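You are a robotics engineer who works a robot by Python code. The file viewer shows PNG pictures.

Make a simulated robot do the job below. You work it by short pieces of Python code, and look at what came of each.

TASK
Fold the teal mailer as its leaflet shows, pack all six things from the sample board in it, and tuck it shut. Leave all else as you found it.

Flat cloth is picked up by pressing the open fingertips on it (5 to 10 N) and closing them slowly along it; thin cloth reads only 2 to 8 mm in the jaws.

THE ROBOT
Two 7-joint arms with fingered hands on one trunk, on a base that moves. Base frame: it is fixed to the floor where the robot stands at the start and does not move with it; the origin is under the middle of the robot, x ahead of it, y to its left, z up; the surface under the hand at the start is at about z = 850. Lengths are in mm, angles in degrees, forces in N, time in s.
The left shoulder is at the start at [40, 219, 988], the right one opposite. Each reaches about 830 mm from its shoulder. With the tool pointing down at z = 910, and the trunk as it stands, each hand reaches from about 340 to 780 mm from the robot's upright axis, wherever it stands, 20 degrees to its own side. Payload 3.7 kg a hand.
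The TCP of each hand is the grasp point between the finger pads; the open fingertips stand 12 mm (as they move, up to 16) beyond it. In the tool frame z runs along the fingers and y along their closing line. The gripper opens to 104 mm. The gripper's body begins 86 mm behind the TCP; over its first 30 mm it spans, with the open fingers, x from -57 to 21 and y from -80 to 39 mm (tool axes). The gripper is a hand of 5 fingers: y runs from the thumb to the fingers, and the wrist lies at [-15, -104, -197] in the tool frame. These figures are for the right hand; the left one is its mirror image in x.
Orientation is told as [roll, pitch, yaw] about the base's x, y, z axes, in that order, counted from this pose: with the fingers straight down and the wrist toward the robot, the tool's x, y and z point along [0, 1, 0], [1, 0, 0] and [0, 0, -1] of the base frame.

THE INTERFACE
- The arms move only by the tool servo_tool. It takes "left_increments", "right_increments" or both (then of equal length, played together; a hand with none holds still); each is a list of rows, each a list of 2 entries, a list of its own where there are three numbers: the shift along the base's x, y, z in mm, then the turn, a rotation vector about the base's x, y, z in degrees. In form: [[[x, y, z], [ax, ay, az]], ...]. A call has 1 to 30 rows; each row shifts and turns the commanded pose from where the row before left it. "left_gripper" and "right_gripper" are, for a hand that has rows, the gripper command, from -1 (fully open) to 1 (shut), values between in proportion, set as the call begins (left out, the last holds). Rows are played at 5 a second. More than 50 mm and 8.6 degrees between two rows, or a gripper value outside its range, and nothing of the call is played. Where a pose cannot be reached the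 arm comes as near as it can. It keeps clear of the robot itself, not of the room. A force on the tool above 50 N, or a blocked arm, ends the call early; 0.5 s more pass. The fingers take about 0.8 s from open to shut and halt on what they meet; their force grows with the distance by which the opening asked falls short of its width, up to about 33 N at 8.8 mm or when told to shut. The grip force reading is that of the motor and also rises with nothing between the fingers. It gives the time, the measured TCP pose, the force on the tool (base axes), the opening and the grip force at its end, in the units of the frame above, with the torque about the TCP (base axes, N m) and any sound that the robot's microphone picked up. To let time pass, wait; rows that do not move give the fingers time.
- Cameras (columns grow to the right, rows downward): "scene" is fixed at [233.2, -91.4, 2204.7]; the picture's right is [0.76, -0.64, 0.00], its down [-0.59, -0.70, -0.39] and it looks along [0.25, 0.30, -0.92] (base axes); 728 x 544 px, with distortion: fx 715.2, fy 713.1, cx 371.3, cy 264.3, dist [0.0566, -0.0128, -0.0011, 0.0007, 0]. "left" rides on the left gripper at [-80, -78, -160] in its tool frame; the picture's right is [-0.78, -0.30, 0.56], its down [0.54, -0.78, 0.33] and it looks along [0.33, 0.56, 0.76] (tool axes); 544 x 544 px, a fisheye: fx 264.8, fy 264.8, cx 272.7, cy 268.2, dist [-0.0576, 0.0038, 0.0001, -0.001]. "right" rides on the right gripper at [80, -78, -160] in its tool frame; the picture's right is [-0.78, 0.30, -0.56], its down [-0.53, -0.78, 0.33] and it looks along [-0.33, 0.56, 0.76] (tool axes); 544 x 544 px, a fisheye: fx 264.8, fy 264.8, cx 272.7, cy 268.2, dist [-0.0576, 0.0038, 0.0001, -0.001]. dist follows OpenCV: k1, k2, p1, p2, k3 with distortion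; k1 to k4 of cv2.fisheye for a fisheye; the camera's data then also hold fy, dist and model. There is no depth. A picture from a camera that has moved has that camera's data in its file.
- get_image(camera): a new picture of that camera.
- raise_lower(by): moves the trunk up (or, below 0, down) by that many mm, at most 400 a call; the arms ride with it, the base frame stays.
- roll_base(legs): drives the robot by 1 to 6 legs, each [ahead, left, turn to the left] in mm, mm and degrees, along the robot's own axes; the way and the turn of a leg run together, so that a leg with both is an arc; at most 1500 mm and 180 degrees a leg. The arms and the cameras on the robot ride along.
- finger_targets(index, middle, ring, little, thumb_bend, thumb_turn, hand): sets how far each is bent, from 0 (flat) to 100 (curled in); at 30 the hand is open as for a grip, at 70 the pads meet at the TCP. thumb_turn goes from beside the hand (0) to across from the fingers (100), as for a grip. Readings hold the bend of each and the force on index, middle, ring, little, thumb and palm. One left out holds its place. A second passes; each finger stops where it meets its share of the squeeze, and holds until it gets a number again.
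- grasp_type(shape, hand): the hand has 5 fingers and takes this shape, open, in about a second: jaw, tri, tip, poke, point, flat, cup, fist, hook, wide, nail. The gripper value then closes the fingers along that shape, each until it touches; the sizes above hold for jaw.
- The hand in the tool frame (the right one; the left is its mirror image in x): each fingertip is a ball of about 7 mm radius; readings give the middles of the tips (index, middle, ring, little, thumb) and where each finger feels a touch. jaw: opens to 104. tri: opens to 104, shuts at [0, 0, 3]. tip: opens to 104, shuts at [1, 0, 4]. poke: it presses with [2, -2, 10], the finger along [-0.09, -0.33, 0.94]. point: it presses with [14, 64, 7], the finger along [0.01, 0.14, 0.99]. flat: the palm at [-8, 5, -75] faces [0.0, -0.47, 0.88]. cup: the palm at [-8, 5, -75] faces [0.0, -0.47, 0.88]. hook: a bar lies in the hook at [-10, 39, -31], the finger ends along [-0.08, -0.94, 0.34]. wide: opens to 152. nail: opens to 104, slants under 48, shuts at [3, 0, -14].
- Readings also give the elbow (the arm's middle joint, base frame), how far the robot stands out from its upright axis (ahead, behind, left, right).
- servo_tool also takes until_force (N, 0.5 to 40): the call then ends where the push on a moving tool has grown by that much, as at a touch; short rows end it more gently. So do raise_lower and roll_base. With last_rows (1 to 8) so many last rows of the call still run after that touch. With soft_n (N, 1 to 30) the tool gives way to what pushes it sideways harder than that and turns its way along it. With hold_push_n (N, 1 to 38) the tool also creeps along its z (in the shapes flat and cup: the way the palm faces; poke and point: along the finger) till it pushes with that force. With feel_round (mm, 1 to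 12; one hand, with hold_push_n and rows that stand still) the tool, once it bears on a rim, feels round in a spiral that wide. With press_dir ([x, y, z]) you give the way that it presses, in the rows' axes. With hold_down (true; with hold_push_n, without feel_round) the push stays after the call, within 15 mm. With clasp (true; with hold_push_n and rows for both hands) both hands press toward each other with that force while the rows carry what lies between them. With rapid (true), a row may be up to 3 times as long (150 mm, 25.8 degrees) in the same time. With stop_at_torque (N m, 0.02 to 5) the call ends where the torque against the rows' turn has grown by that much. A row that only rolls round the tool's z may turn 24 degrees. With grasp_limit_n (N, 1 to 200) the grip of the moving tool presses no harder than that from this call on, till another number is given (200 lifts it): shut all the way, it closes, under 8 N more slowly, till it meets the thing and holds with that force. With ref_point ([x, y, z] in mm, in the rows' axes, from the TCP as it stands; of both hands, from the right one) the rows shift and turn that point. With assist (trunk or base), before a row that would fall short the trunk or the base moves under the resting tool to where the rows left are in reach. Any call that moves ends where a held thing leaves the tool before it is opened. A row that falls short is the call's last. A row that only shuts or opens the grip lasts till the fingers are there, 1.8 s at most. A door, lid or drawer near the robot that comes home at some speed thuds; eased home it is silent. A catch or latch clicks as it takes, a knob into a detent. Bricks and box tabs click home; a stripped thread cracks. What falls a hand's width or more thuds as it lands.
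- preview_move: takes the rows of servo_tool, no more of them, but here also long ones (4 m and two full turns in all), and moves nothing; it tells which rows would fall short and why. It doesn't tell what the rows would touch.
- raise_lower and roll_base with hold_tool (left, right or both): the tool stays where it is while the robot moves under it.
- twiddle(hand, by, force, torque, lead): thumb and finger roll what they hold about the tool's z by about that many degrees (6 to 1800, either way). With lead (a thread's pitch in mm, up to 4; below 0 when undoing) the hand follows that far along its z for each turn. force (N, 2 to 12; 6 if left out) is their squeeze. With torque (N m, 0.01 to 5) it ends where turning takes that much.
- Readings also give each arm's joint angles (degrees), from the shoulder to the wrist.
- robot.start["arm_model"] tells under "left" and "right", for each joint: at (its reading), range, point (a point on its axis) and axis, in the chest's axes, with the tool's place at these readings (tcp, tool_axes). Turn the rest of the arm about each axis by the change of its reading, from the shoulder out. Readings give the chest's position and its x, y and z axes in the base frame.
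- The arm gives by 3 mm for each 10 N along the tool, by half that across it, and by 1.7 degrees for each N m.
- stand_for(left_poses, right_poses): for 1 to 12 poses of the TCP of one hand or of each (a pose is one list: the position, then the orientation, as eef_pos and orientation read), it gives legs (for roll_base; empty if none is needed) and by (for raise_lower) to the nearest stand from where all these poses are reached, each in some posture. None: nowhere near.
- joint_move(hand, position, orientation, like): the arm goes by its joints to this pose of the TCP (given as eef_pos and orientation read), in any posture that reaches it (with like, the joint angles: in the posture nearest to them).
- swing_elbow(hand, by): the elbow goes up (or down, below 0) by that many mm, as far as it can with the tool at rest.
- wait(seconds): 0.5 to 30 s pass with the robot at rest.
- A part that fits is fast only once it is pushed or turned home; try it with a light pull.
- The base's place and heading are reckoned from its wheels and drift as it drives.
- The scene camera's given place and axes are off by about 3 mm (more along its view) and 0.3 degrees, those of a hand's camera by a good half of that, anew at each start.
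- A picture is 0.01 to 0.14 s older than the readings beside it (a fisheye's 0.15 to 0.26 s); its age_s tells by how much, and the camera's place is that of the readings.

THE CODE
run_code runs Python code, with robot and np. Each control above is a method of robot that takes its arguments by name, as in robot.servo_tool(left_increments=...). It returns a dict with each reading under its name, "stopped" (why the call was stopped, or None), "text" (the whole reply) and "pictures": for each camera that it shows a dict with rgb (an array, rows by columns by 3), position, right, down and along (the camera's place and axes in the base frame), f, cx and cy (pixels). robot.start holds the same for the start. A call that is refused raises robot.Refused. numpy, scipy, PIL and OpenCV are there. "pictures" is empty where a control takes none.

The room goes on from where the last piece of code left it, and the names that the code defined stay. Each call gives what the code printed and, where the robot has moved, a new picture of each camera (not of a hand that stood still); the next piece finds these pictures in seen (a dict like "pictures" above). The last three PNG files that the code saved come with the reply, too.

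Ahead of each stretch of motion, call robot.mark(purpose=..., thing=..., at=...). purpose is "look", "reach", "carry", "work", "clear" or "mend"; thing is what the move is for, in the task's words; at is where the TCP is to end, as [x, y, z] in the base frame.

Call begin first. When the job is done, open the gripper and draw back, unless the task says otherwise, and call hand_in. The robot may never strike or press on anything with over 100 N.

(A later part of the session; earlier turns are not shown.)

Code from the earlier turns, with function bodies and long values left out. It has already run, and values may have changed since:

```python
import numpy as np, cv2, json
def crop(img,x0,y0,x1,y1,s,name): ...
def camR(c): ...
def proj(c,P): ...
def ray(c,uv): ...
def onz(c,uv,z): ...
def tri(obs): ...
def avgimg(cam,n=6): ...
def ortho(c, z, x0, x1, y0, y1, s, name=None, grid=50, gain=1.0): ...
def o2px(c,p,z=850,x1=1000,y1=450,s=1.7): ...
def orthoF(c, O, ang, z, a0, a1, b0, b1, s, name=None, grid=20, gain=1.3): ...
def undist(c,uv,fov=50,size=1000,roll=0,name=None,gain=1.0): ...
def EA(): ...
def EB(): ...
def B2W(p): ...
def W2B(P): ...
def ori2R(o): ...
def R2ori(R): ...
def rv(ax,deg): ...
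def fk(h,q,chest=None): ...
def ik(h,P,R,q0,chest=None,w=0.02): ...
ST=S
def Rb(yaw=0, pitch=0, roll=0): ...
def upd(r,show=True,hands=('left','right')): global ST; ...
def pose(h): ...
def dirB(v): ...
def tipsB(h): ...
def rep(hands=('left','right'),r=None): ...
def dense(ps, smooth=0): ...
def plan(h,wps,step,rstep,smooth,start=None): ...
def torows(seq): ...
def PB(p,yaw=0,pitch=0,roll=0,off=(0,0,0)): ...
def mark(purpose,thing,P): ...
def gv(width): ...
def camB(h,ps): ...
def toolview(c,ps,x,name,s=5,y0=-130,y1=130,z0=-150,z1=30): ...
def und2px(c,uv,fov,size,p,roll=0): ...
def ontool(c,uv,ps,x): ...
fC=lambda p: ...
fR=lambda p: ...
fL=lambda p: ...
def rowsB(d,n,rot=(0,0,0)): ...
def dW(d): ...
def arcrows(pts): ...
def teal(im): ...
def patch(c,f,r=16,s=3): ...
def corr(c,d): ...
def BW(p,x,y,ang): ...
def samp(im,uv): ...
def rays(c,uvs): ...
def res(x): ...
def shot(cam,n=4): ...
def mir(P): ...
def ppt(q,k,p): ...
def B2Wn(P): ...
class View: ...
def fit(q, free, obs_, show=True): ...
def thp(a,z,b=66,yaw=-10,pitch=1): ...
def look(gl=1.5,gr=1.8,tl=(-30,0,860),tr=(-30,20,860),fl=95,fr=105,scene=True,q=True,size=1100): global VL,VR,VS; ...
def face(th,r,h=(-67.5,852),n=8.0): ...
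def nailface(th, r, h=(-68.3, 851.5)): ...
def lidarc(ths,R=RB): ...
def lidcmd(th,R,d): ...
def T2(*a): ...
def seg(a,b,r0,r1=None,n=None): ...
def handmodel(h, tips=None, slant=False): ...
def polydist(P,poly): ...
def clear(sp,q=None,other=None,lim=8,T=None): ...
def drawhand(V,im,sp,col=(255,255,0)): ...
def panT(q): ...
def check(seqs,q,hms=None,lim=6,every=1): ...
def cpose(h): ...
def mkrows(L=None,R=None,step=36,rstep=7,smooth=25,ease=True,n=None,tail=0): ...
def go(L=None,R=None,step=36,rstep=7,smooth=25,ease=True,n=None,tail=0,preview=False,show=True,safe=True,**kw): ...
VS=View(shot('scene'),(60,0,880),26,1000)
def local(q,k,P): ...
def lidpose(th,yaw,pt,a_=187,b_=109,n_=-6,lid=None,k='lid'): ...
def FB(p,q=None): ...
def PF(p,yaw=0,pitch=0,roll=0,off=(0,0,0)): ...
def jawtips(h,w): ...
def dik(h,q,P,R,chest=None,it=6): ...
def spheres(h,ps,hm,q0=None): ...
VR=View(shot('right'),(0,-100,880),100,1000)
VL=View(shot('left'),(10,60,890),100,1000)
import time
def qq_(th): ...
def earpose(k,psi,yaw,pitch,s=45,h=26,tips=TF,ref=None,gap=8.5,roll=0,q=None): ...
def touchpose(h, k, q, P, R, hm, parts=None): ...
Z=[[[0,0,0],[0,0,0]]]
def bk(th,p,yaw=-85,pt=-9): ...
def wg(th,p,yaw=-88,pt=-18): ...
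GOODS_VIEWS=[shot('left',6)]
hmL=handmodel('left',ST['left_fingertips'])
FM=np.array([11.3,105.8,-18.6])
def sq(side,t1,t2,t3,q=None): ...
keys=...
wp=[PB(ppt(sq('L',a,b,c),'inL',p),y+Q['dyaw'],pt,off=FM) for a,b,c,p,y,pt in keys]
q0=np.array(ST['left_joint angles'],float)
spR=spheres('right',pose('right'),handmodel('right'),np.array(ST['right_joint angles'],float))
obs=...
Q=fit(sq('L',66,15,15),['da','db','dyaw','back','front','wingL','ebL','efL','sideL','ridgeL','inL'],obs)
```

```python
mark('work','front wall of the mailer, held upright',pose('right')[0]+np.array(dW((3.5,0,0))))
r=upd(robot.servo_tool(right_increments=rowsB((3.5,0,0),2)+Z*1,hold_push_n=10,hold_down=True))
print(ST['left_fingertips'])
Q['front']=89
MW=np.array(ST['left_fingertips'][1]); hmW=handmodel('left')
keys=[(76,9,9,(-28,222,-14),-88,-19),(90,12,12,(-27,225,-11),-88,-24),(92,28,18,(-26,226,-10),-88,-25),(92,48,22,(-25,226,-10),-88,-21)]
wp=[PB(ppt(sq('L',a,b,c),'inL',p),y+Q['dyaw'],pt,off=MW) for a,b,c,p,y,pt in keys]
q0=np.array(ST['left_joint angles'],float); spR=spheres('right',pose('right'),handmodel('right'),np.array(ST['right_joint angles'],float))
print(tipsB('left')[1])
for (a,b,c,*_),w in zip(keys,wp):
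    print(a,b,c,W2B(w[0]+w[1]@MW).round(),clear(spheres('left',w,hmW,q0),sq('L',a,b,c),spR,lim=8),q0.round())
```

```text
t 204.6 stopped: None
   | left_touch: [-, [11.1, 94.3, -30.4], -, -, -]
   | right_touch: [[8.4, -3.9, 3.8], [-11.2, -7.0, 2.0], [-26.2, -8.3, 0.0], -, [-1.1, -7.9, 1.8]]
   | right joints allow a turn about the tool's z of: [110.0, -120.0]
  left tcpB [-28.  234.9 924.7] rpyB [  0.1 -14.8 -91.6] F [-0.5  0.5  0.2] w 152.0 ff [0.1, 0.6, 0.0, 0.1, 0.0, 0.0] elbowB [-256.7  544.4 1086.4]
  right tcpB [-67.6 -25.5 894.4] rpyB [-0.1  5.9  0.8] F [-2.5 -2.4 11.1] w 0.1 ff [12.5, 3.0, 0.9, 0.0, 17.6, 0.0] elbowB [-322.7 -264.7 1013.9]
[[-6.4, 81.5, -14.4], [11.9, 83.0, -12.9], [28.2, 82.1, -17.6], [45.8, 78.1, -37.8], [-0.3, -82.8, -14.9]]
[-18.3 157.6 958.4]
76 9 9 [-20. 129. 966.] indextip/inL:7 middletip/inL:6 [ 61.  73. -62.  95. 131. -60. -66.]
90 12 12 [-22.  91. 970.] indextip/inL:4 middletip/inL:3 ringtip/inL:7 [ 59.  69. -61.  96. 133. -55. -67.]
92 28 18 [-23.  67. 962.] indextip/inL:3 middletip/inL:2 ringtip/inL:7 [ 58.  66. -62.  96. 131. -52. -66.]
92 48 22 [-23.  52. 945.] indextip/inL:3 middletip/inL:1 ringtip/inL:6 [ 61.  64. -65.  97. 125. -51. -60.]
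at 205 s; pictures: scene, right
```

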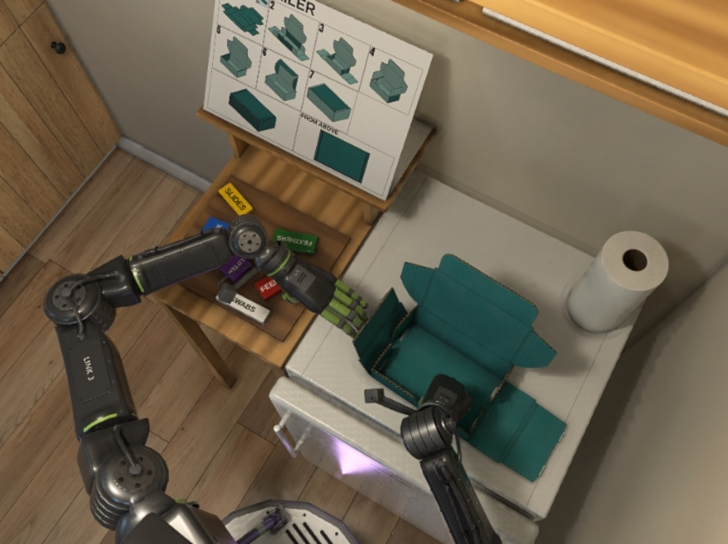

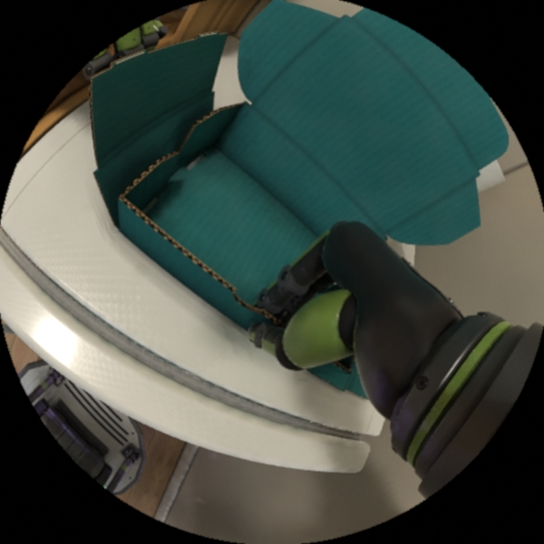

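```python
mark('work','left inner wall of the mailer',wp[-1])
r=go(L=wp,step=9,rstep=4,smooth=8,tail=2); rep(('right',))
time.sleep(0.2)
look(tl=(0,110,900),tr=(0,95,905),fl=75,fr=65,q=False,scene=True)
```

```text
t 208.3 stopped: None
   | left_mean force: [0.06, 0.95, 1.36]
   | left_touch: [-, [7.8, 88.9, -7.8], -, -, -]
   | right_mean force: [0.01, -2.96, 9.96]
   | right_touch: [[8.5, -3.8, 4.2], [-11.5, -5.5, 3.1], [-27.9, -7.9, 0.3], -, [-0.4, -7.9, 2.7]]
   | left joints allow a turn about the tool's z of: [140.0, -30.0]
  left tcpB [-33.7 125.3 900.9] rpyB [  0.2 -21.4 -92.5] F [1.1 0.  2. ] w 151.9 ff [0.0, 1.7, 0.0, 0.0, 0.0, 0.1] elbowB [-211.8  506.5 1055.4]
t 208.3 stopped: None
   | left_mean force: [0.06, 0.95, 1.36]
   | left_touch: [-, [7.8, 88.9, -7.8], -, -, -]
   | right_mean force: [0.01, -2.96, 9.96]
   | right_touch: [[8.5, -3.8, 4.2], [-11.5, -5.5, 3.1], [-27.9, -7.9, 0.3], -, [-0.4, -7.9, 2.7]]
   | left joints allow a turn about the tool's z of: [140.0, -30.0]
  right tcpB [-67.3 -25.8 894.3] rpyB [-0.1  5.9  0.8] F [-0.7 -2.3 10.2] w 0.1 ff [12.6, 3.0, 1.3, 0.0, 17.3, 0.0] elbowB [-324.4 -262.8 1015.9]
at 208 s; pictures: scene, left, a.png, b.png, c.png
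```

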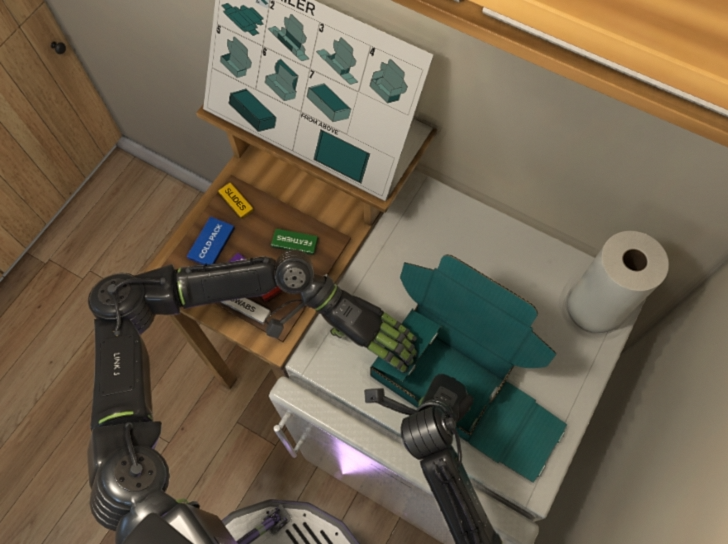

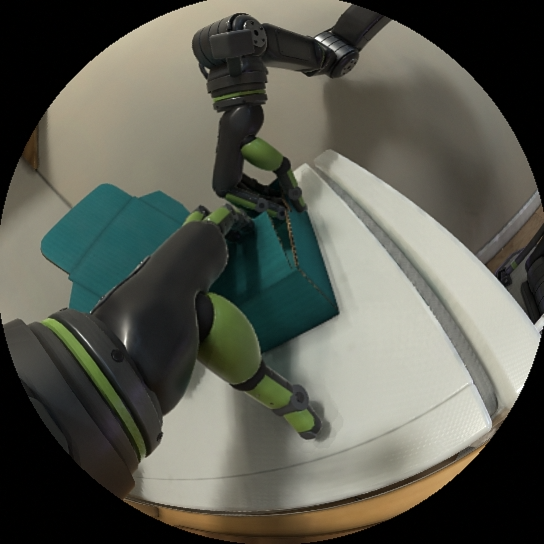

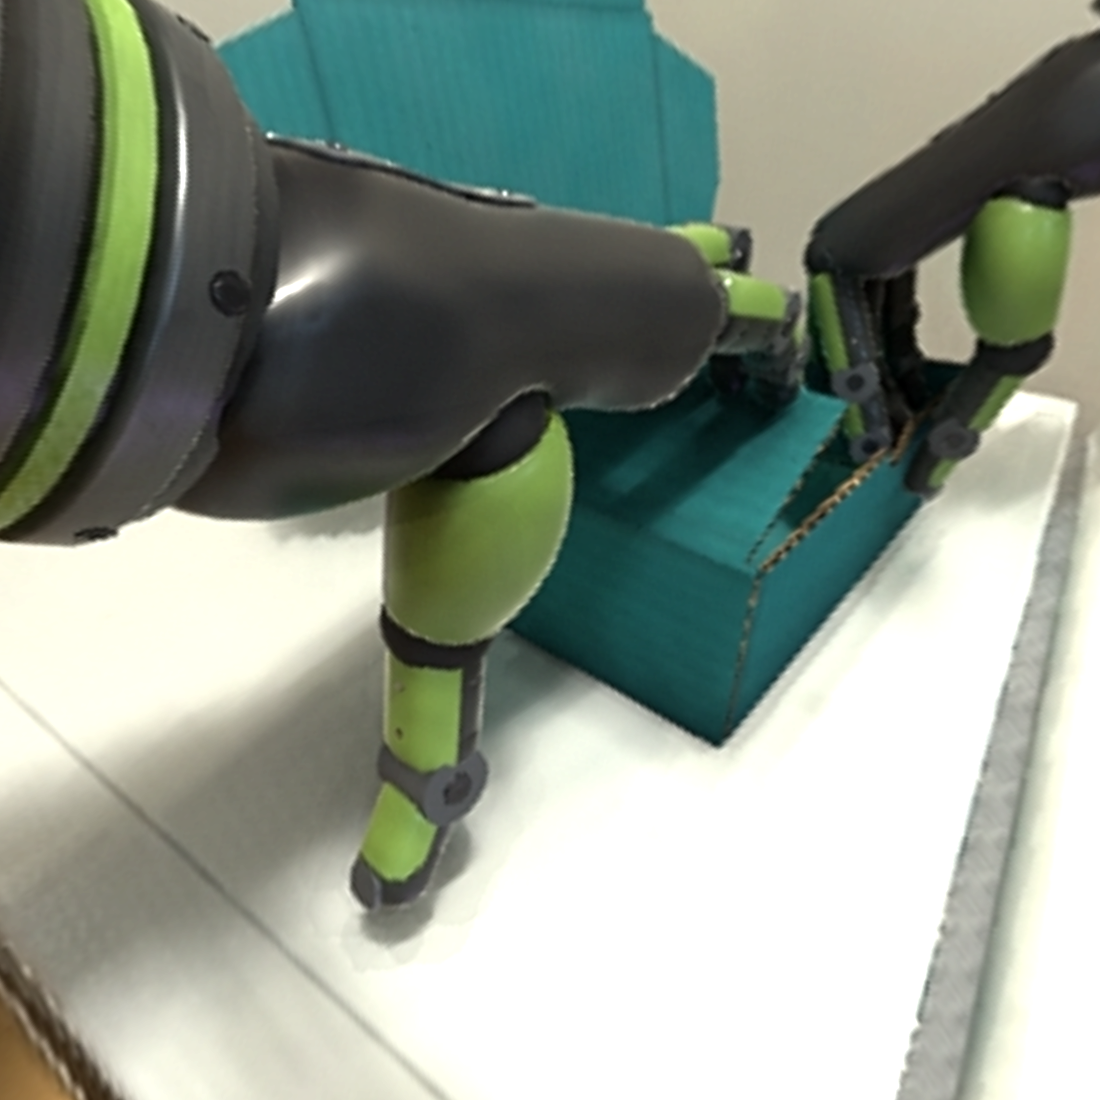

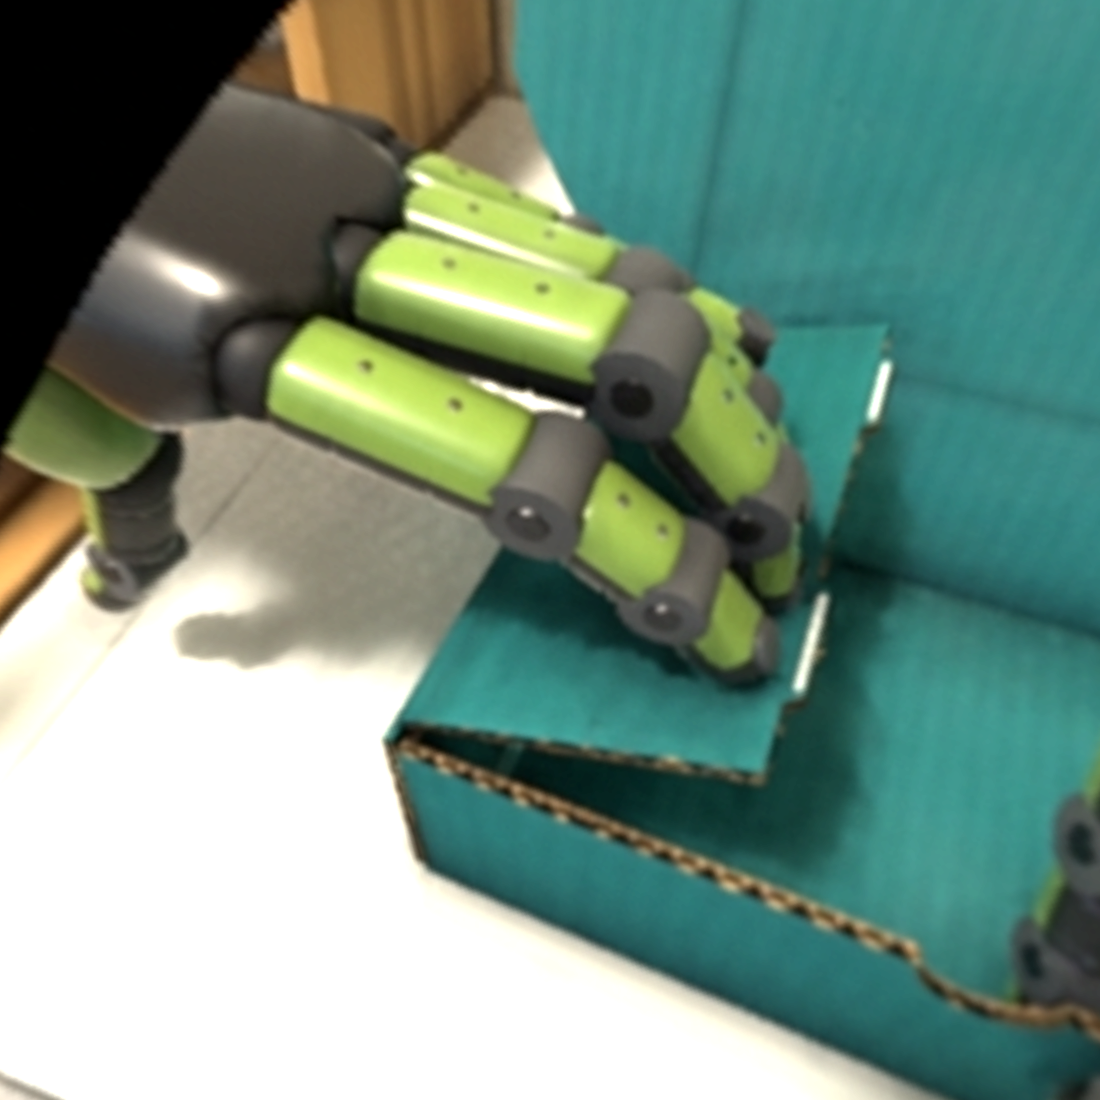

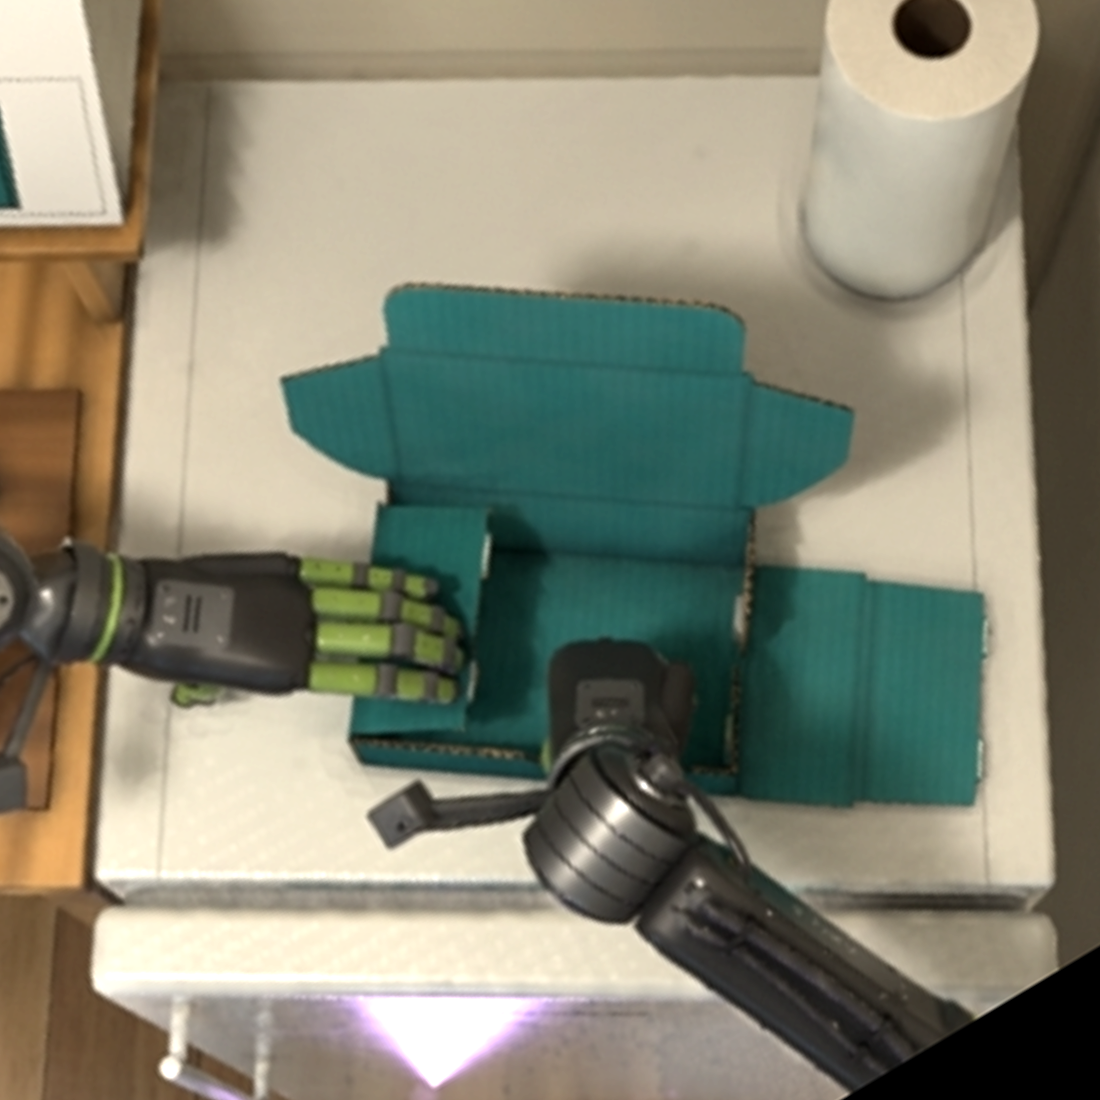

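```python
obs=[(VS,(465,729),'inL',(-63.5,241.5)),(VS,(490,510),'inL',(63.5,241.5)),(VS,(350,738),'sideL',(-69,172)),(VS,(378,505),'sideL',(69,172)),(VS,(866,573),'sideR',(69,-172,1.5)),(VS,(984,592),'inR',(63.5,-241.5,1.5)),(VS,(977,804),'inR',(-63.5,-241.5,1.5)),
(VS,(854,410),'wingR',(243.5,-152.5)),(VS,(280,380),'wingL',(243.5,152.5)),(VS,(739,772),'front',(-133.3,-104)),
(VL,(846,403),'inL',(-63.5,241.5,-1)),(VL,(757,573),'sideL',(-69,172)),(VL,(723,744),'floor',(-69,107)),(VL,(714,77),'wingR',(243.5,-152.5)),
(VR,(765,780),'inL',(-63.5,241.5)),(VR,(387,741),'sideL',(-69,172)),(VR,(889,325),'inL',(63.5,241.5,-1)),(VR,(422,864),'floor',(-69,107)),(VR,(914,948),'front',(-133.3,10))]
Q=fit(sq('L',92,45,22),['da','db','dyaw','back','front','wingL','sideL','inL'],obs)
print(ST['left_fingertips'],[local(Q,'inL',t).round(1) for t in tipsB('left')[:3]])
VR.img('b.png',Q);VL.img('a.png',Q)
```

```text
{'da': np.float64(-2.4), 'db': np.float64(-5.6), 'dyaw': np.float64(-4.5), 'back': np.float64(78.2), 'front': np.float64(89.8), 'wingL': np.float64(4.4), 'sideL': np.float64(90.0), 'inL': np.float64(29.0)} res [ 0.2  0.8 -0.1  0.1  0.3  1.1  0.6  0.5 -1.7 -0.3 -1.4 -0.6 -1.9 -0.6 -0.6  0.3 -0.  -0.  -1.9 -1.   1.  -1.3 -2.  -1.3 -0.9 -0.2 -0.9  0.2 -0.8 -0.3  0.8
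 -1.8 -0.6 -0.3  0.1  1.4  1.7  0.9]
[[-6.3, 83.2, -14.5], [11.9, 84.4, -14.2], [28.2, 82.1, -17.6], [45.8, 78.1, -37.8], [-0.3, -82.8, -14.9]] [array([-45.3, 229.2,  -9.4]), array([-27.1, 229.8,  -9.4]), array([-10.9, 226.7, -12.8])]
at 208 s; pictures: b.png, a.png
```

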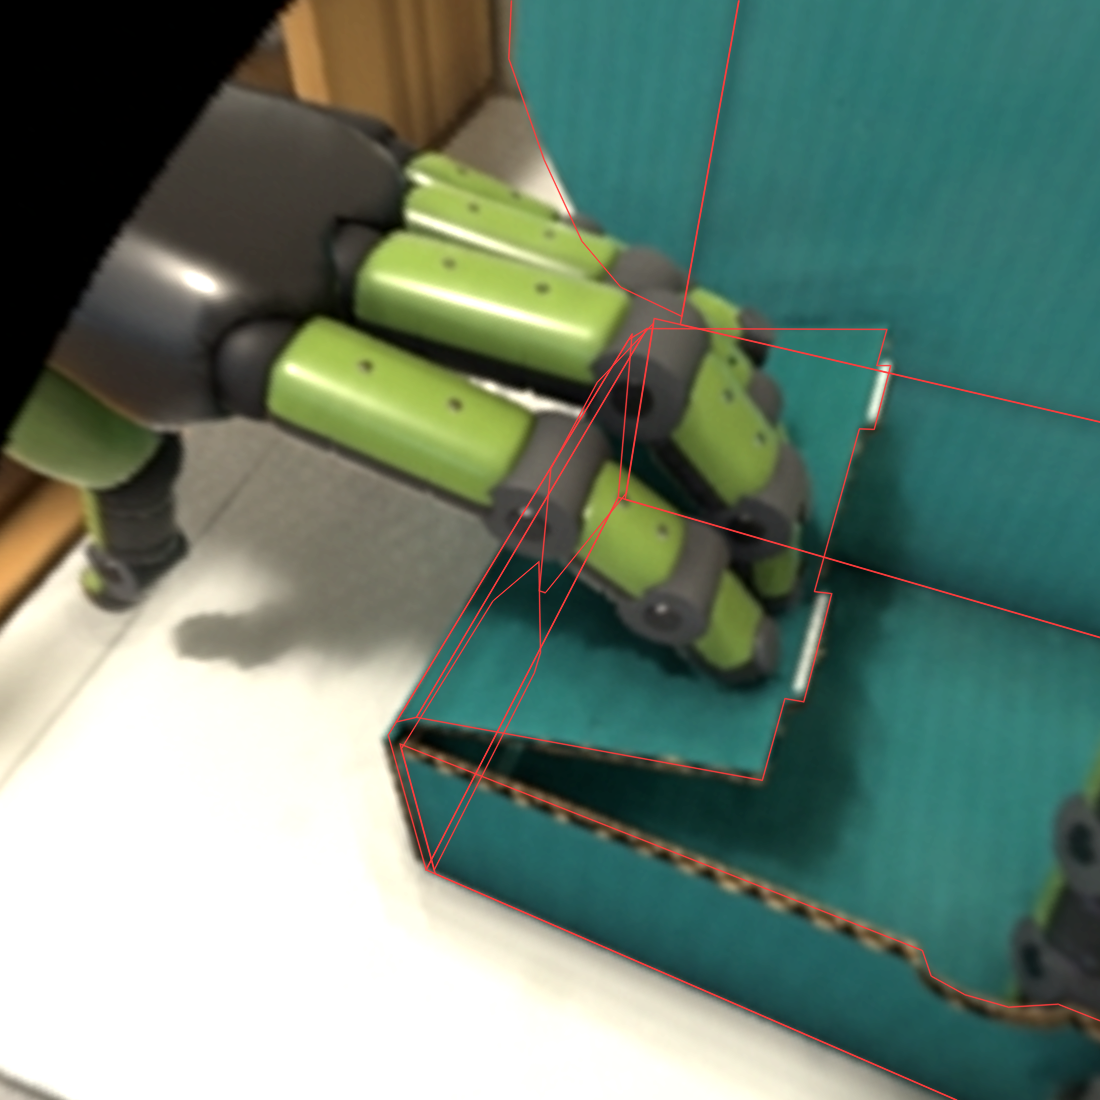

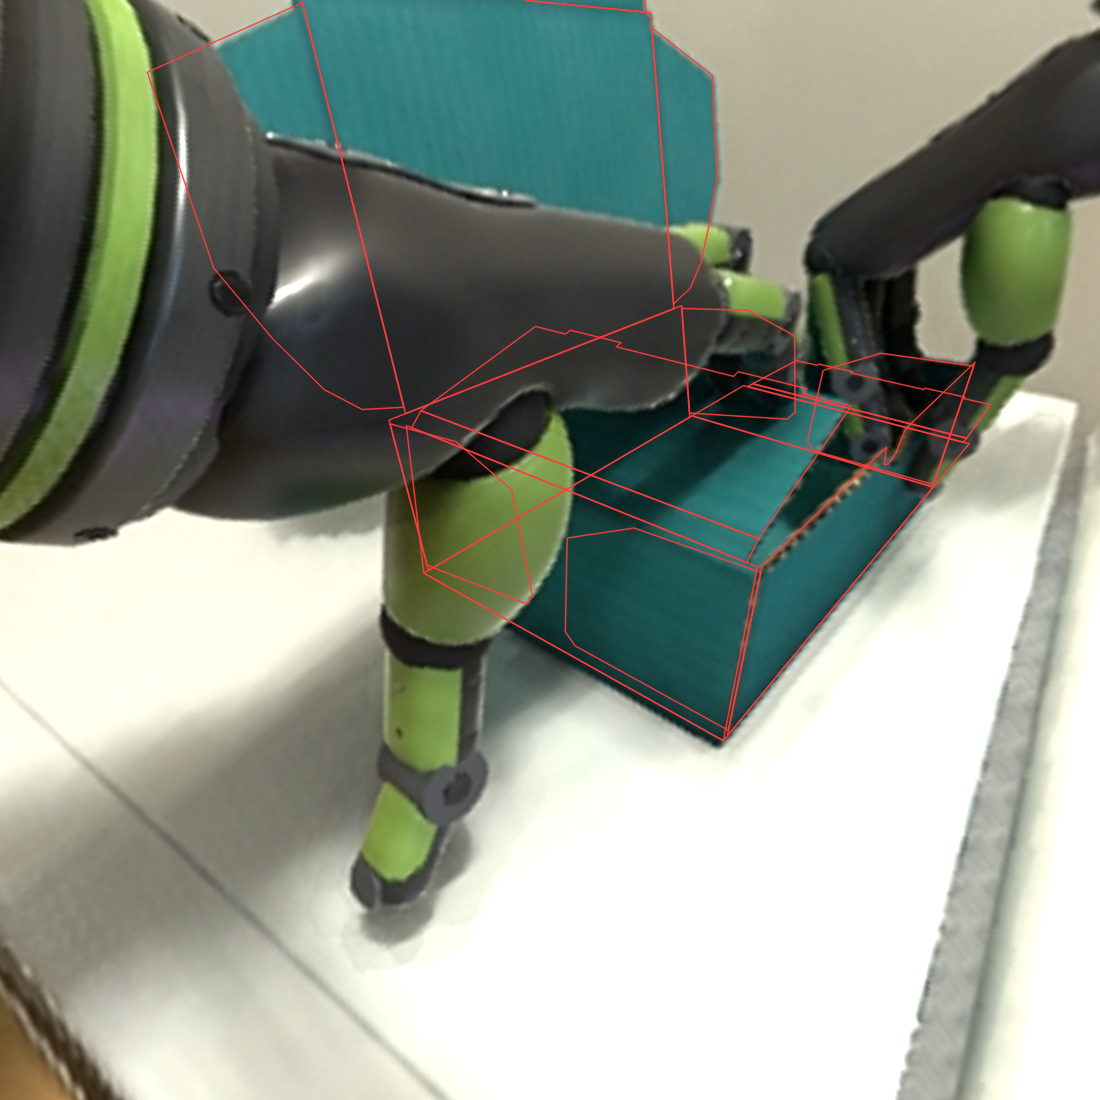

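```python
MW=np.array([11.9,84,-13.5])
keys=[(90,58,32,(-26,229,-9),-89,-14),(90,72,38,(-25,228,-9),-89,-4),(90,82,50,(-24,227,-9),-89,7),(90,86,66,(-24,226,-9),-89,18)]
wp=[PB(ppt(sq('L',a,b,c),'inL',p),y+Q['dyaw'],pt,off=MW) for a,b,c,p,y,pt in keys]
q0=np.array(ST['left_joint angles'],float); spR=spheres('right',pose('right'),handmodel('right'),np.array(ST['right_joint angles'],float))
for (a,b,c,*_),w in zip(keys,wp):
    print(a,b,c,W2B(w[0]+w[1]@MW).round(),clear(spheres('left',w,hmW,q0),sq('L',a,b,c),spR,lim=8),q0.round())
```

```text
90 58 32 [-24.  47. 930.] indextip/inL:1 middletip/inL:0 ringtip/inL:4 [ 66.  62. -69.  96. 118. -55. -54.]
90 72 38 [-23.  47. 911.] indextip/inL:0 middle/inL:7 middletip/inL:0 ringtip/inL:3 [ 72.  59. -73.  97. 108. -61. -44.]
90 82 50 [-22.  54. 893.] index/inL:7 indextip/inL:0 middle/inL:6 middletip/inL:-1 ring/inL:8 ringtip/inL:3 [ 77.  55. -77.  96. 101. -68. -37.]
90 86 66 [-21.  66. 880.] index/inL:6 indextip/inL:0 middle/inL:5 middletip/inL:-1 ring/inL:6 ringtip/inL:2 little/ridgeL:6 little/inL:6 [ 82.  51. -81.  95.  95. -77. -31.]
at 208 s; pictures: none, as the robot has not moved
```

```python
mark('work','left inner wall of the mailer',wp[-1])
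r=go(L=wp,step=8,rstep=4,smooth=6,tail=2,until_force=8); rep(('right',))
time.sleep(0.2)
look(tl=(0,90,890),tr=(0,90,895),fl=75,fr=60,q=False,scene=True)
```

```text
t 210.9 stopped: stopped in row 11 (left hand): the force on the tool changed by as much as was asked; the commanded pose now lies on the row's line, as far along as the tool got
   | left_touch: [[-5.6, 78.8, -9.1], [11.4, 80.7, -8.3], -, -, -]
   | right_touch: [[7.6, -4.8, 4.4], [-11.8, -5.8, 3.1], [-25.6, -8.2, 0.0], -, [0.8, -8.1, 2.3]]
   | left joints allow a turn about the tool's z of: [140.0, -140.0]
   | stopped in row 11 (left hand): the force on the tool changed by as much as was asked; the commanded pose now lies on the row's line, as far along as the tool got
  left tcpB [-28.2 139.  899.4] rpyB [  0.3  10.9 -94.1] F [-1.5 -1.5  2.7] w 151.9 ff [0.7, 3.2, 0.0, 0.0, 0.1, 0.1] elbowB [-166.   449.8 1092. ]
t 210.9 stopped: stopped in row 11 (left hand): the force on the tool changed by as much as was asked; the commanded pose now lies on the row's line, as far along as the tool got
   | left_touch: [[-5.6, 78.8, -9.1], [11.4, 80.7, -8.3], -, -, -]
   | right_touch: [[7.6, -4.8, 4.4], [-11.8, -5.8, 3.1], [-25.6, -8.2, 0.0], -, [0.8, -8.1, 2.3]]
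   | left joints allow a turn about the tool's z of: [140.0, -140.0]
   | stopped in row 11 (left hand): the force on the tool changed by as much as was asked; the commanded pose now lies on the row's line, as far along as the tool got
  right tcpB [-67.5 -25.5 894.3] rpyB [0.  5.8 0.8] F [-0.8 -0.9  9.5] w 0.1 ff [13.3, 2.5, 1.8, 0.1, 17.6, 0.0] elbowB [-321.9 -265.2 1015.7]
at 211 s; pictures: scene, left, a.png, b.png, c.png
```

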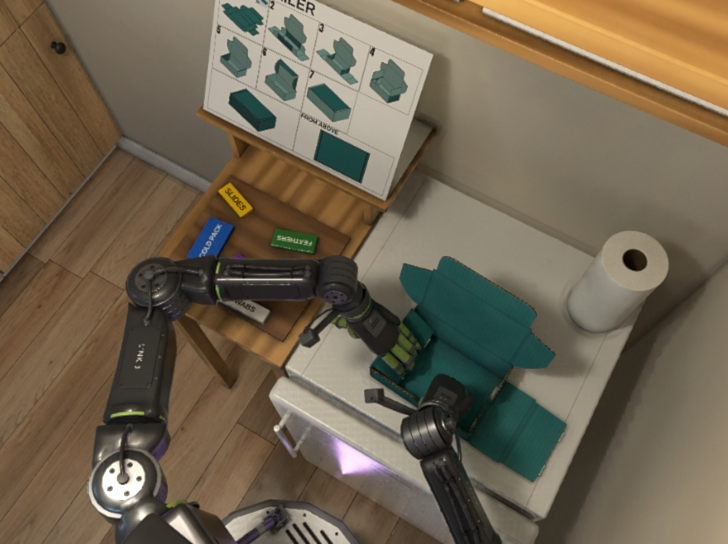

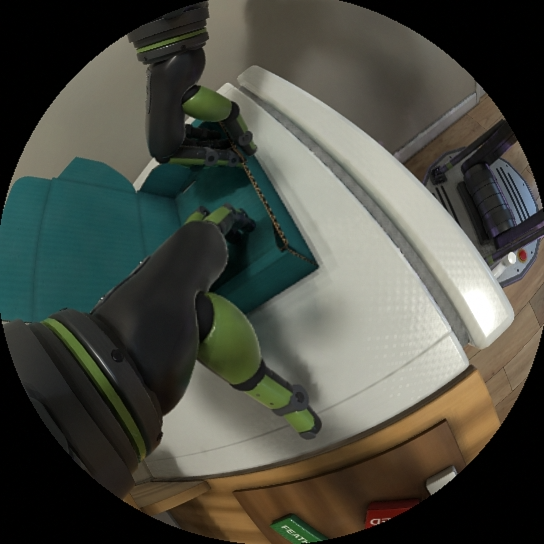

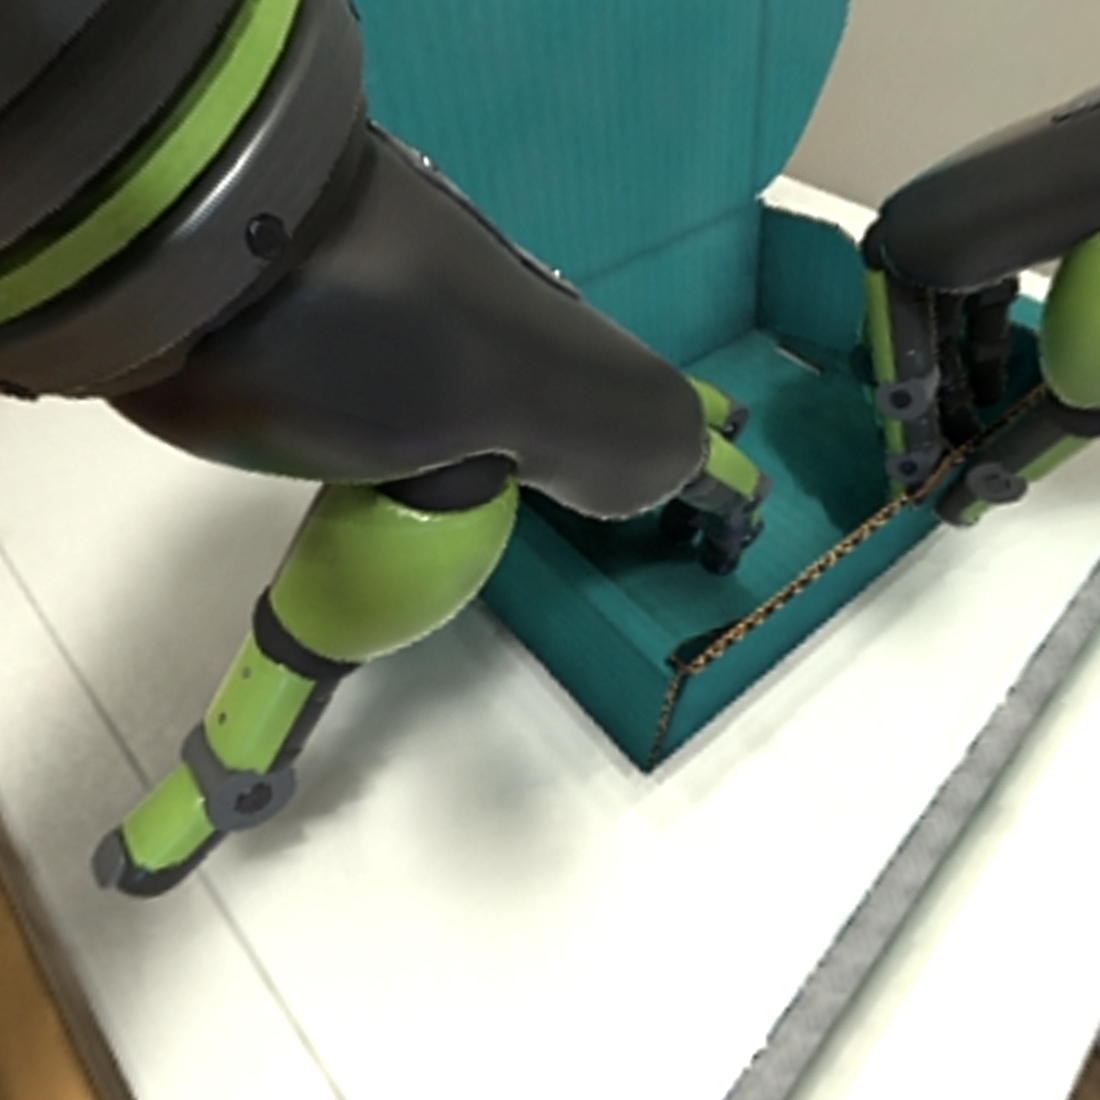

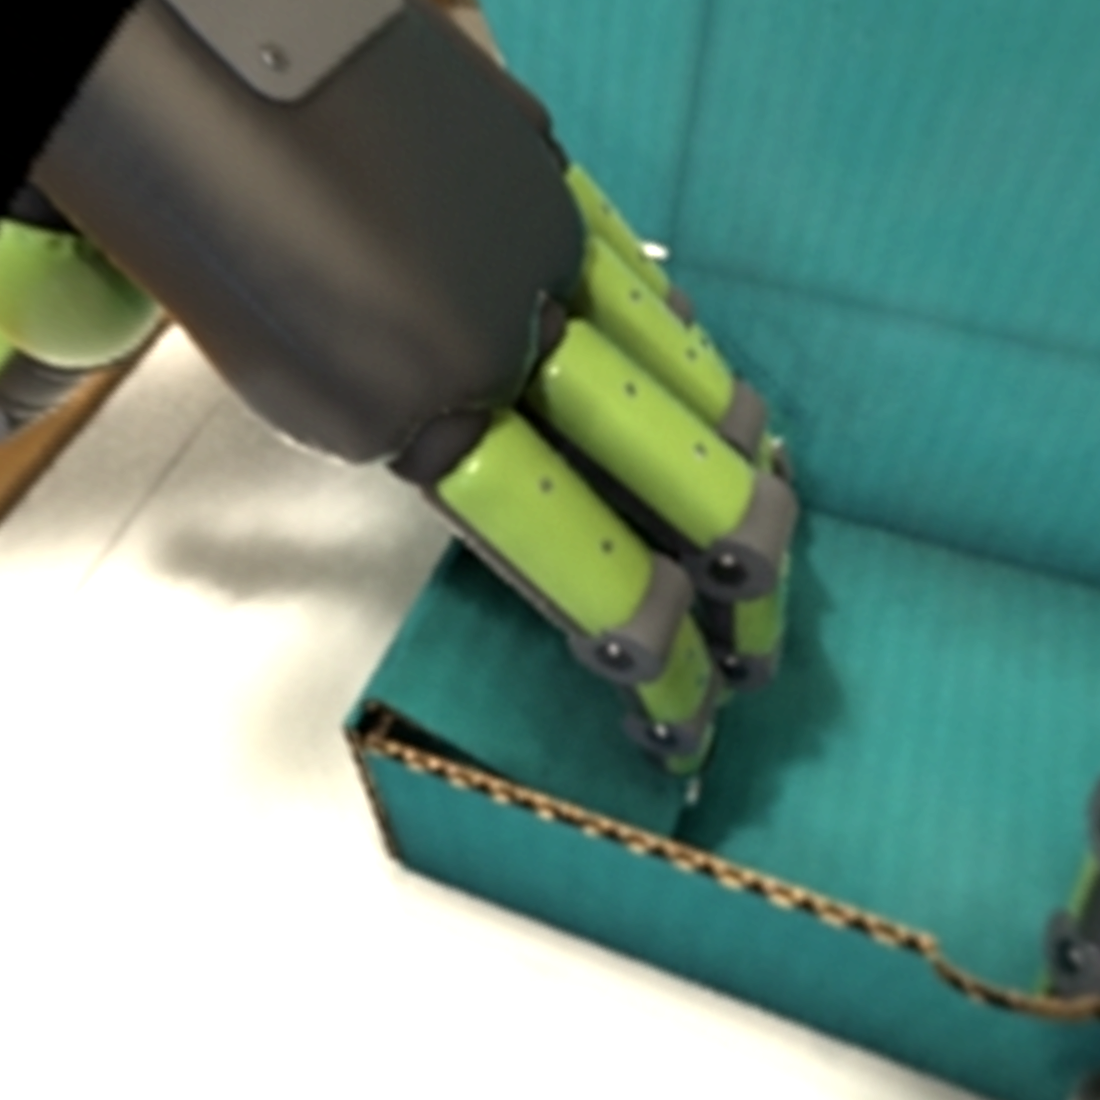

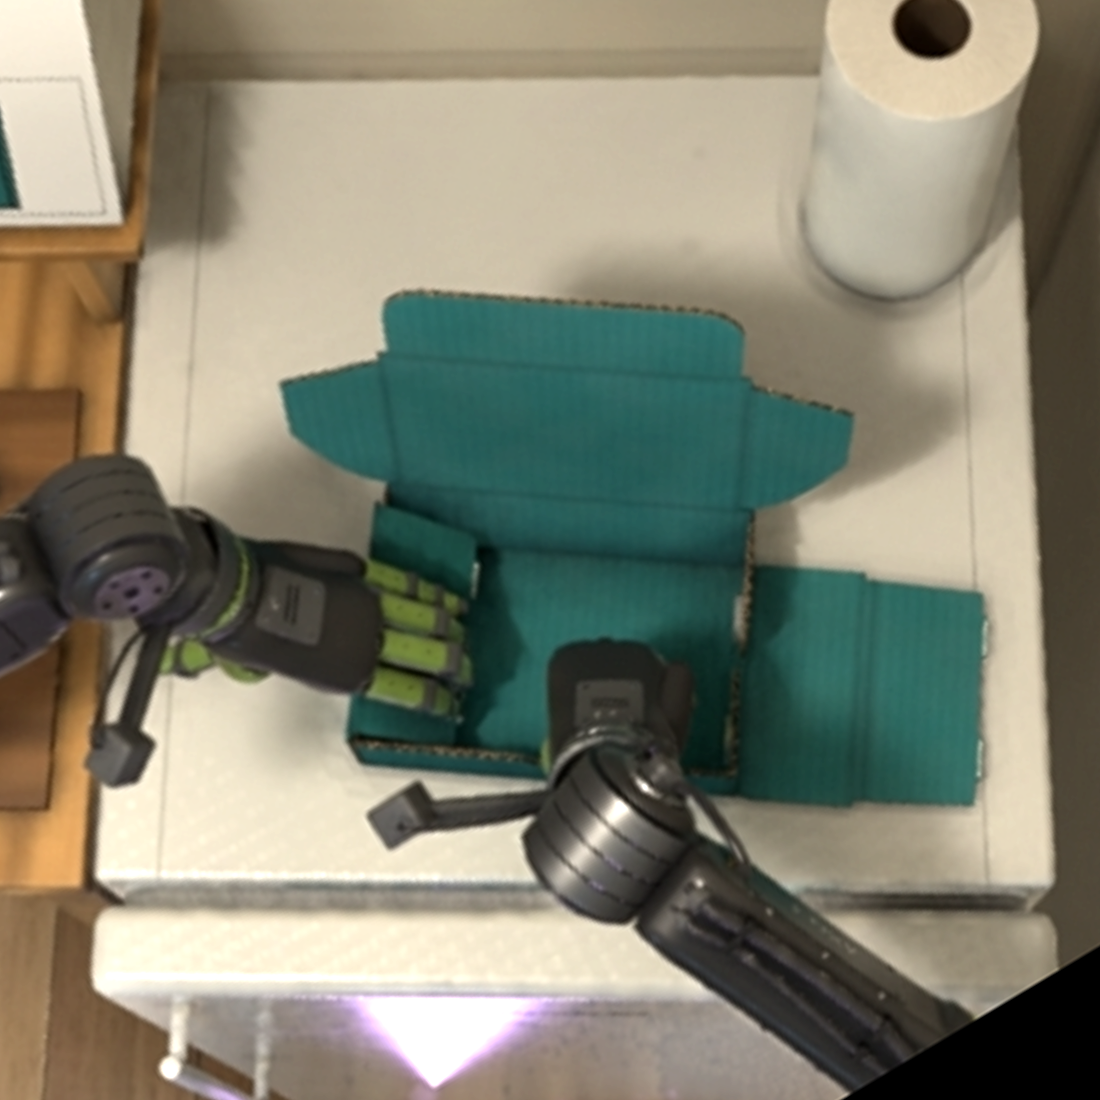

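```python
print(ST['text'][:1500])
obs=[(VS,(477,535),'inL',(63.5,241.5)),(VS,(347,738),'sideL',(-69,172)),(VS,(374,503),'sideL',(69,172)),(VS,(866,573),'sideR',(69,-172,1.5)),(VS,(984,592),'inR',(63.5,-241.5,1.5)),(VS,(977,804),'inR',(-63.5,-241.5,1.5)),
(VS,(854,413),'wingR',(243.5,-152.5)),(VS,(279,384),'wingL',(243.5,152.5)),(VS,(739,772),'front',(-133.3,-104)),(VS,(387,486),'back',(133.5,104)),
(VL,(678,678),'sideL',(-69,172)),(VL,(648,771),'floor',(-69,107)),(VL,(760,203),'back',(133.5,-104)),(VL,(671,656),'ridgeL',(-66,179)),
(VR,(347,728),'sideL',(-69,172)),(VR,(395,860),'floor',(-69,107)),(VR,(932,940),'front',(-133.3,10)),(VR,(372,706),'ridgeL',(-66,179)),(VR,(697,780),'inL',(-36,243,-1.5))][:-1]
Q=fit(sq('L',88,45,80),['da','db','dyaw','back','front','wingL','sideL','ridgeL','inL'],obs)
print([local(Q,'inL',t).round(1) for t in tipsB('left')[:3]])
V=View(shot('right',8),(-60,98,912),22,900); V.img('b.png',Q,gain=2.2,only=['sideL','ridgeL','inL','efL','front'])
V=View(shot('scene',10),(45,85,912),6,900); V.img('c.png',Q,gain=2.2,only=['sideL','ridgeL','inL','ebL','back'])
V=View(shot('left',8),(-62,98,912),22,900); V.img('a.png',None,gain=2.2)
```

```text
time: 210.9
left_eef_pos: [477.0, 215.7, 899.4]
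left_orientation: [0.3, 10.9, -74.4]
left_force: [-0.9, -1.9, 2.7]
left_moment: [-0.31, -0.14, -0.09]
left_grip_width: 151.9
left_grip_force: 0.0
left_shape: wide
left_bend: [15.0, 16.0, 13.0, 0.0, 0.0, 100.0]
left_finger forces: [0.7, 3.2, 0.0, 0.0, 0.1, 0.1]
left_fingertips: [[-5.8, 82.2, -14.4], [11.0, 81.8, -13.4], [27.6, 84.0, -17.0], [45.8, 78.1, -37.8], [-0.3, -82.8, -14.9]]
left_touch: [[-5.6, 78.8, -9.1], [11.4, 80.7, -8.3], -, -, -]
left_joint angles: [79.9, 53.6, -77.9, 96.5, 98.5, -72.5, -34.1]
left_elbow: [242.4, 461.8, 1092.0]
right_eef_pos: [495.5, 47.6, 894.3]
right_orientation: [0.0, 5.8, 20.5]
right_force: [-0.5, -1.1, 9.5]
right_still pressing with: 10
right_moment: [-0.05, 0.05, -0.02]
right_grip_width: 0.1
right_grip_force: 18.3
right_shape: jaw
right_bend: [71.0, 72.0, 73.0, 72.0, 66.0, 100.0]
right_finger forces: [13.3, 2.5, 1.8, 0.1, 17.6, 0.0]
right_fingertips: [[7.2, -0.3, 3.3], [-11.5, -0.5, 1.8], [-26.9, -2.2, -0.6], [-42.8, 0.3, -12.0], [1.4, -13.2, 3.0]]
right_touch: [[7.6, -4.8, 4.4], [-11.8, -5.8, 3.1], [-25.6, -8.2, 0.0], -, [0.8, -8.1, 2.3]]
right_joint angles: [68.8, 11.3, -67.9, 95.0, 44.3, -89.5, 51.7]
right_elbow: [336.9, -263.9, 1015.7]
left joints allow a turn about the tool's z of: [140.0, -140.0]
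trunk travel left (down, up): [-361.0, 111.0]
robot x, y, heading: [-0.1, -2.0, -0.3]
stands out: [552.0, 368.0, 535.0, 328.0]
chest position: [1.8, 0.6, 1123.5]
chest axes: [[1.0, -0.0001, -0.0
{'da': np.float64(-2.4), 'db': np.float64(-5.3), 'dyaw': np.float64(-4.4), 'back': np.float64(78.6), 'front': np.float64(89.0), 'wingL': np.float64(5.6), 'sideL': np.float64(86.9), 'ridgeL': np.float64(130.6), 'inL': np.float64(-6.3)} res [-0.1  2.2 -0.7  0.4 -0.3  0.6 -1.8 -0.4 -1.5 -0.7 -2.1 -0.7 -0.7 -0.1 -0.1 -0.  -2.4 -0.7  0.   0.1 -4.3  2.3 -1.9 -0.8 -2.1 -0.3 -0.  -1.  -1.7 -3.9  0.2
  2.1  0.9  0.3 -0.8  5.2]
[array([-42.3, 226. , -11.3]), array([-25.5, 225.9, -10.3]), array([ -8.9, 226.6, -14.4])]
at 211 s; pictures: b.png, c.png, a.png
```

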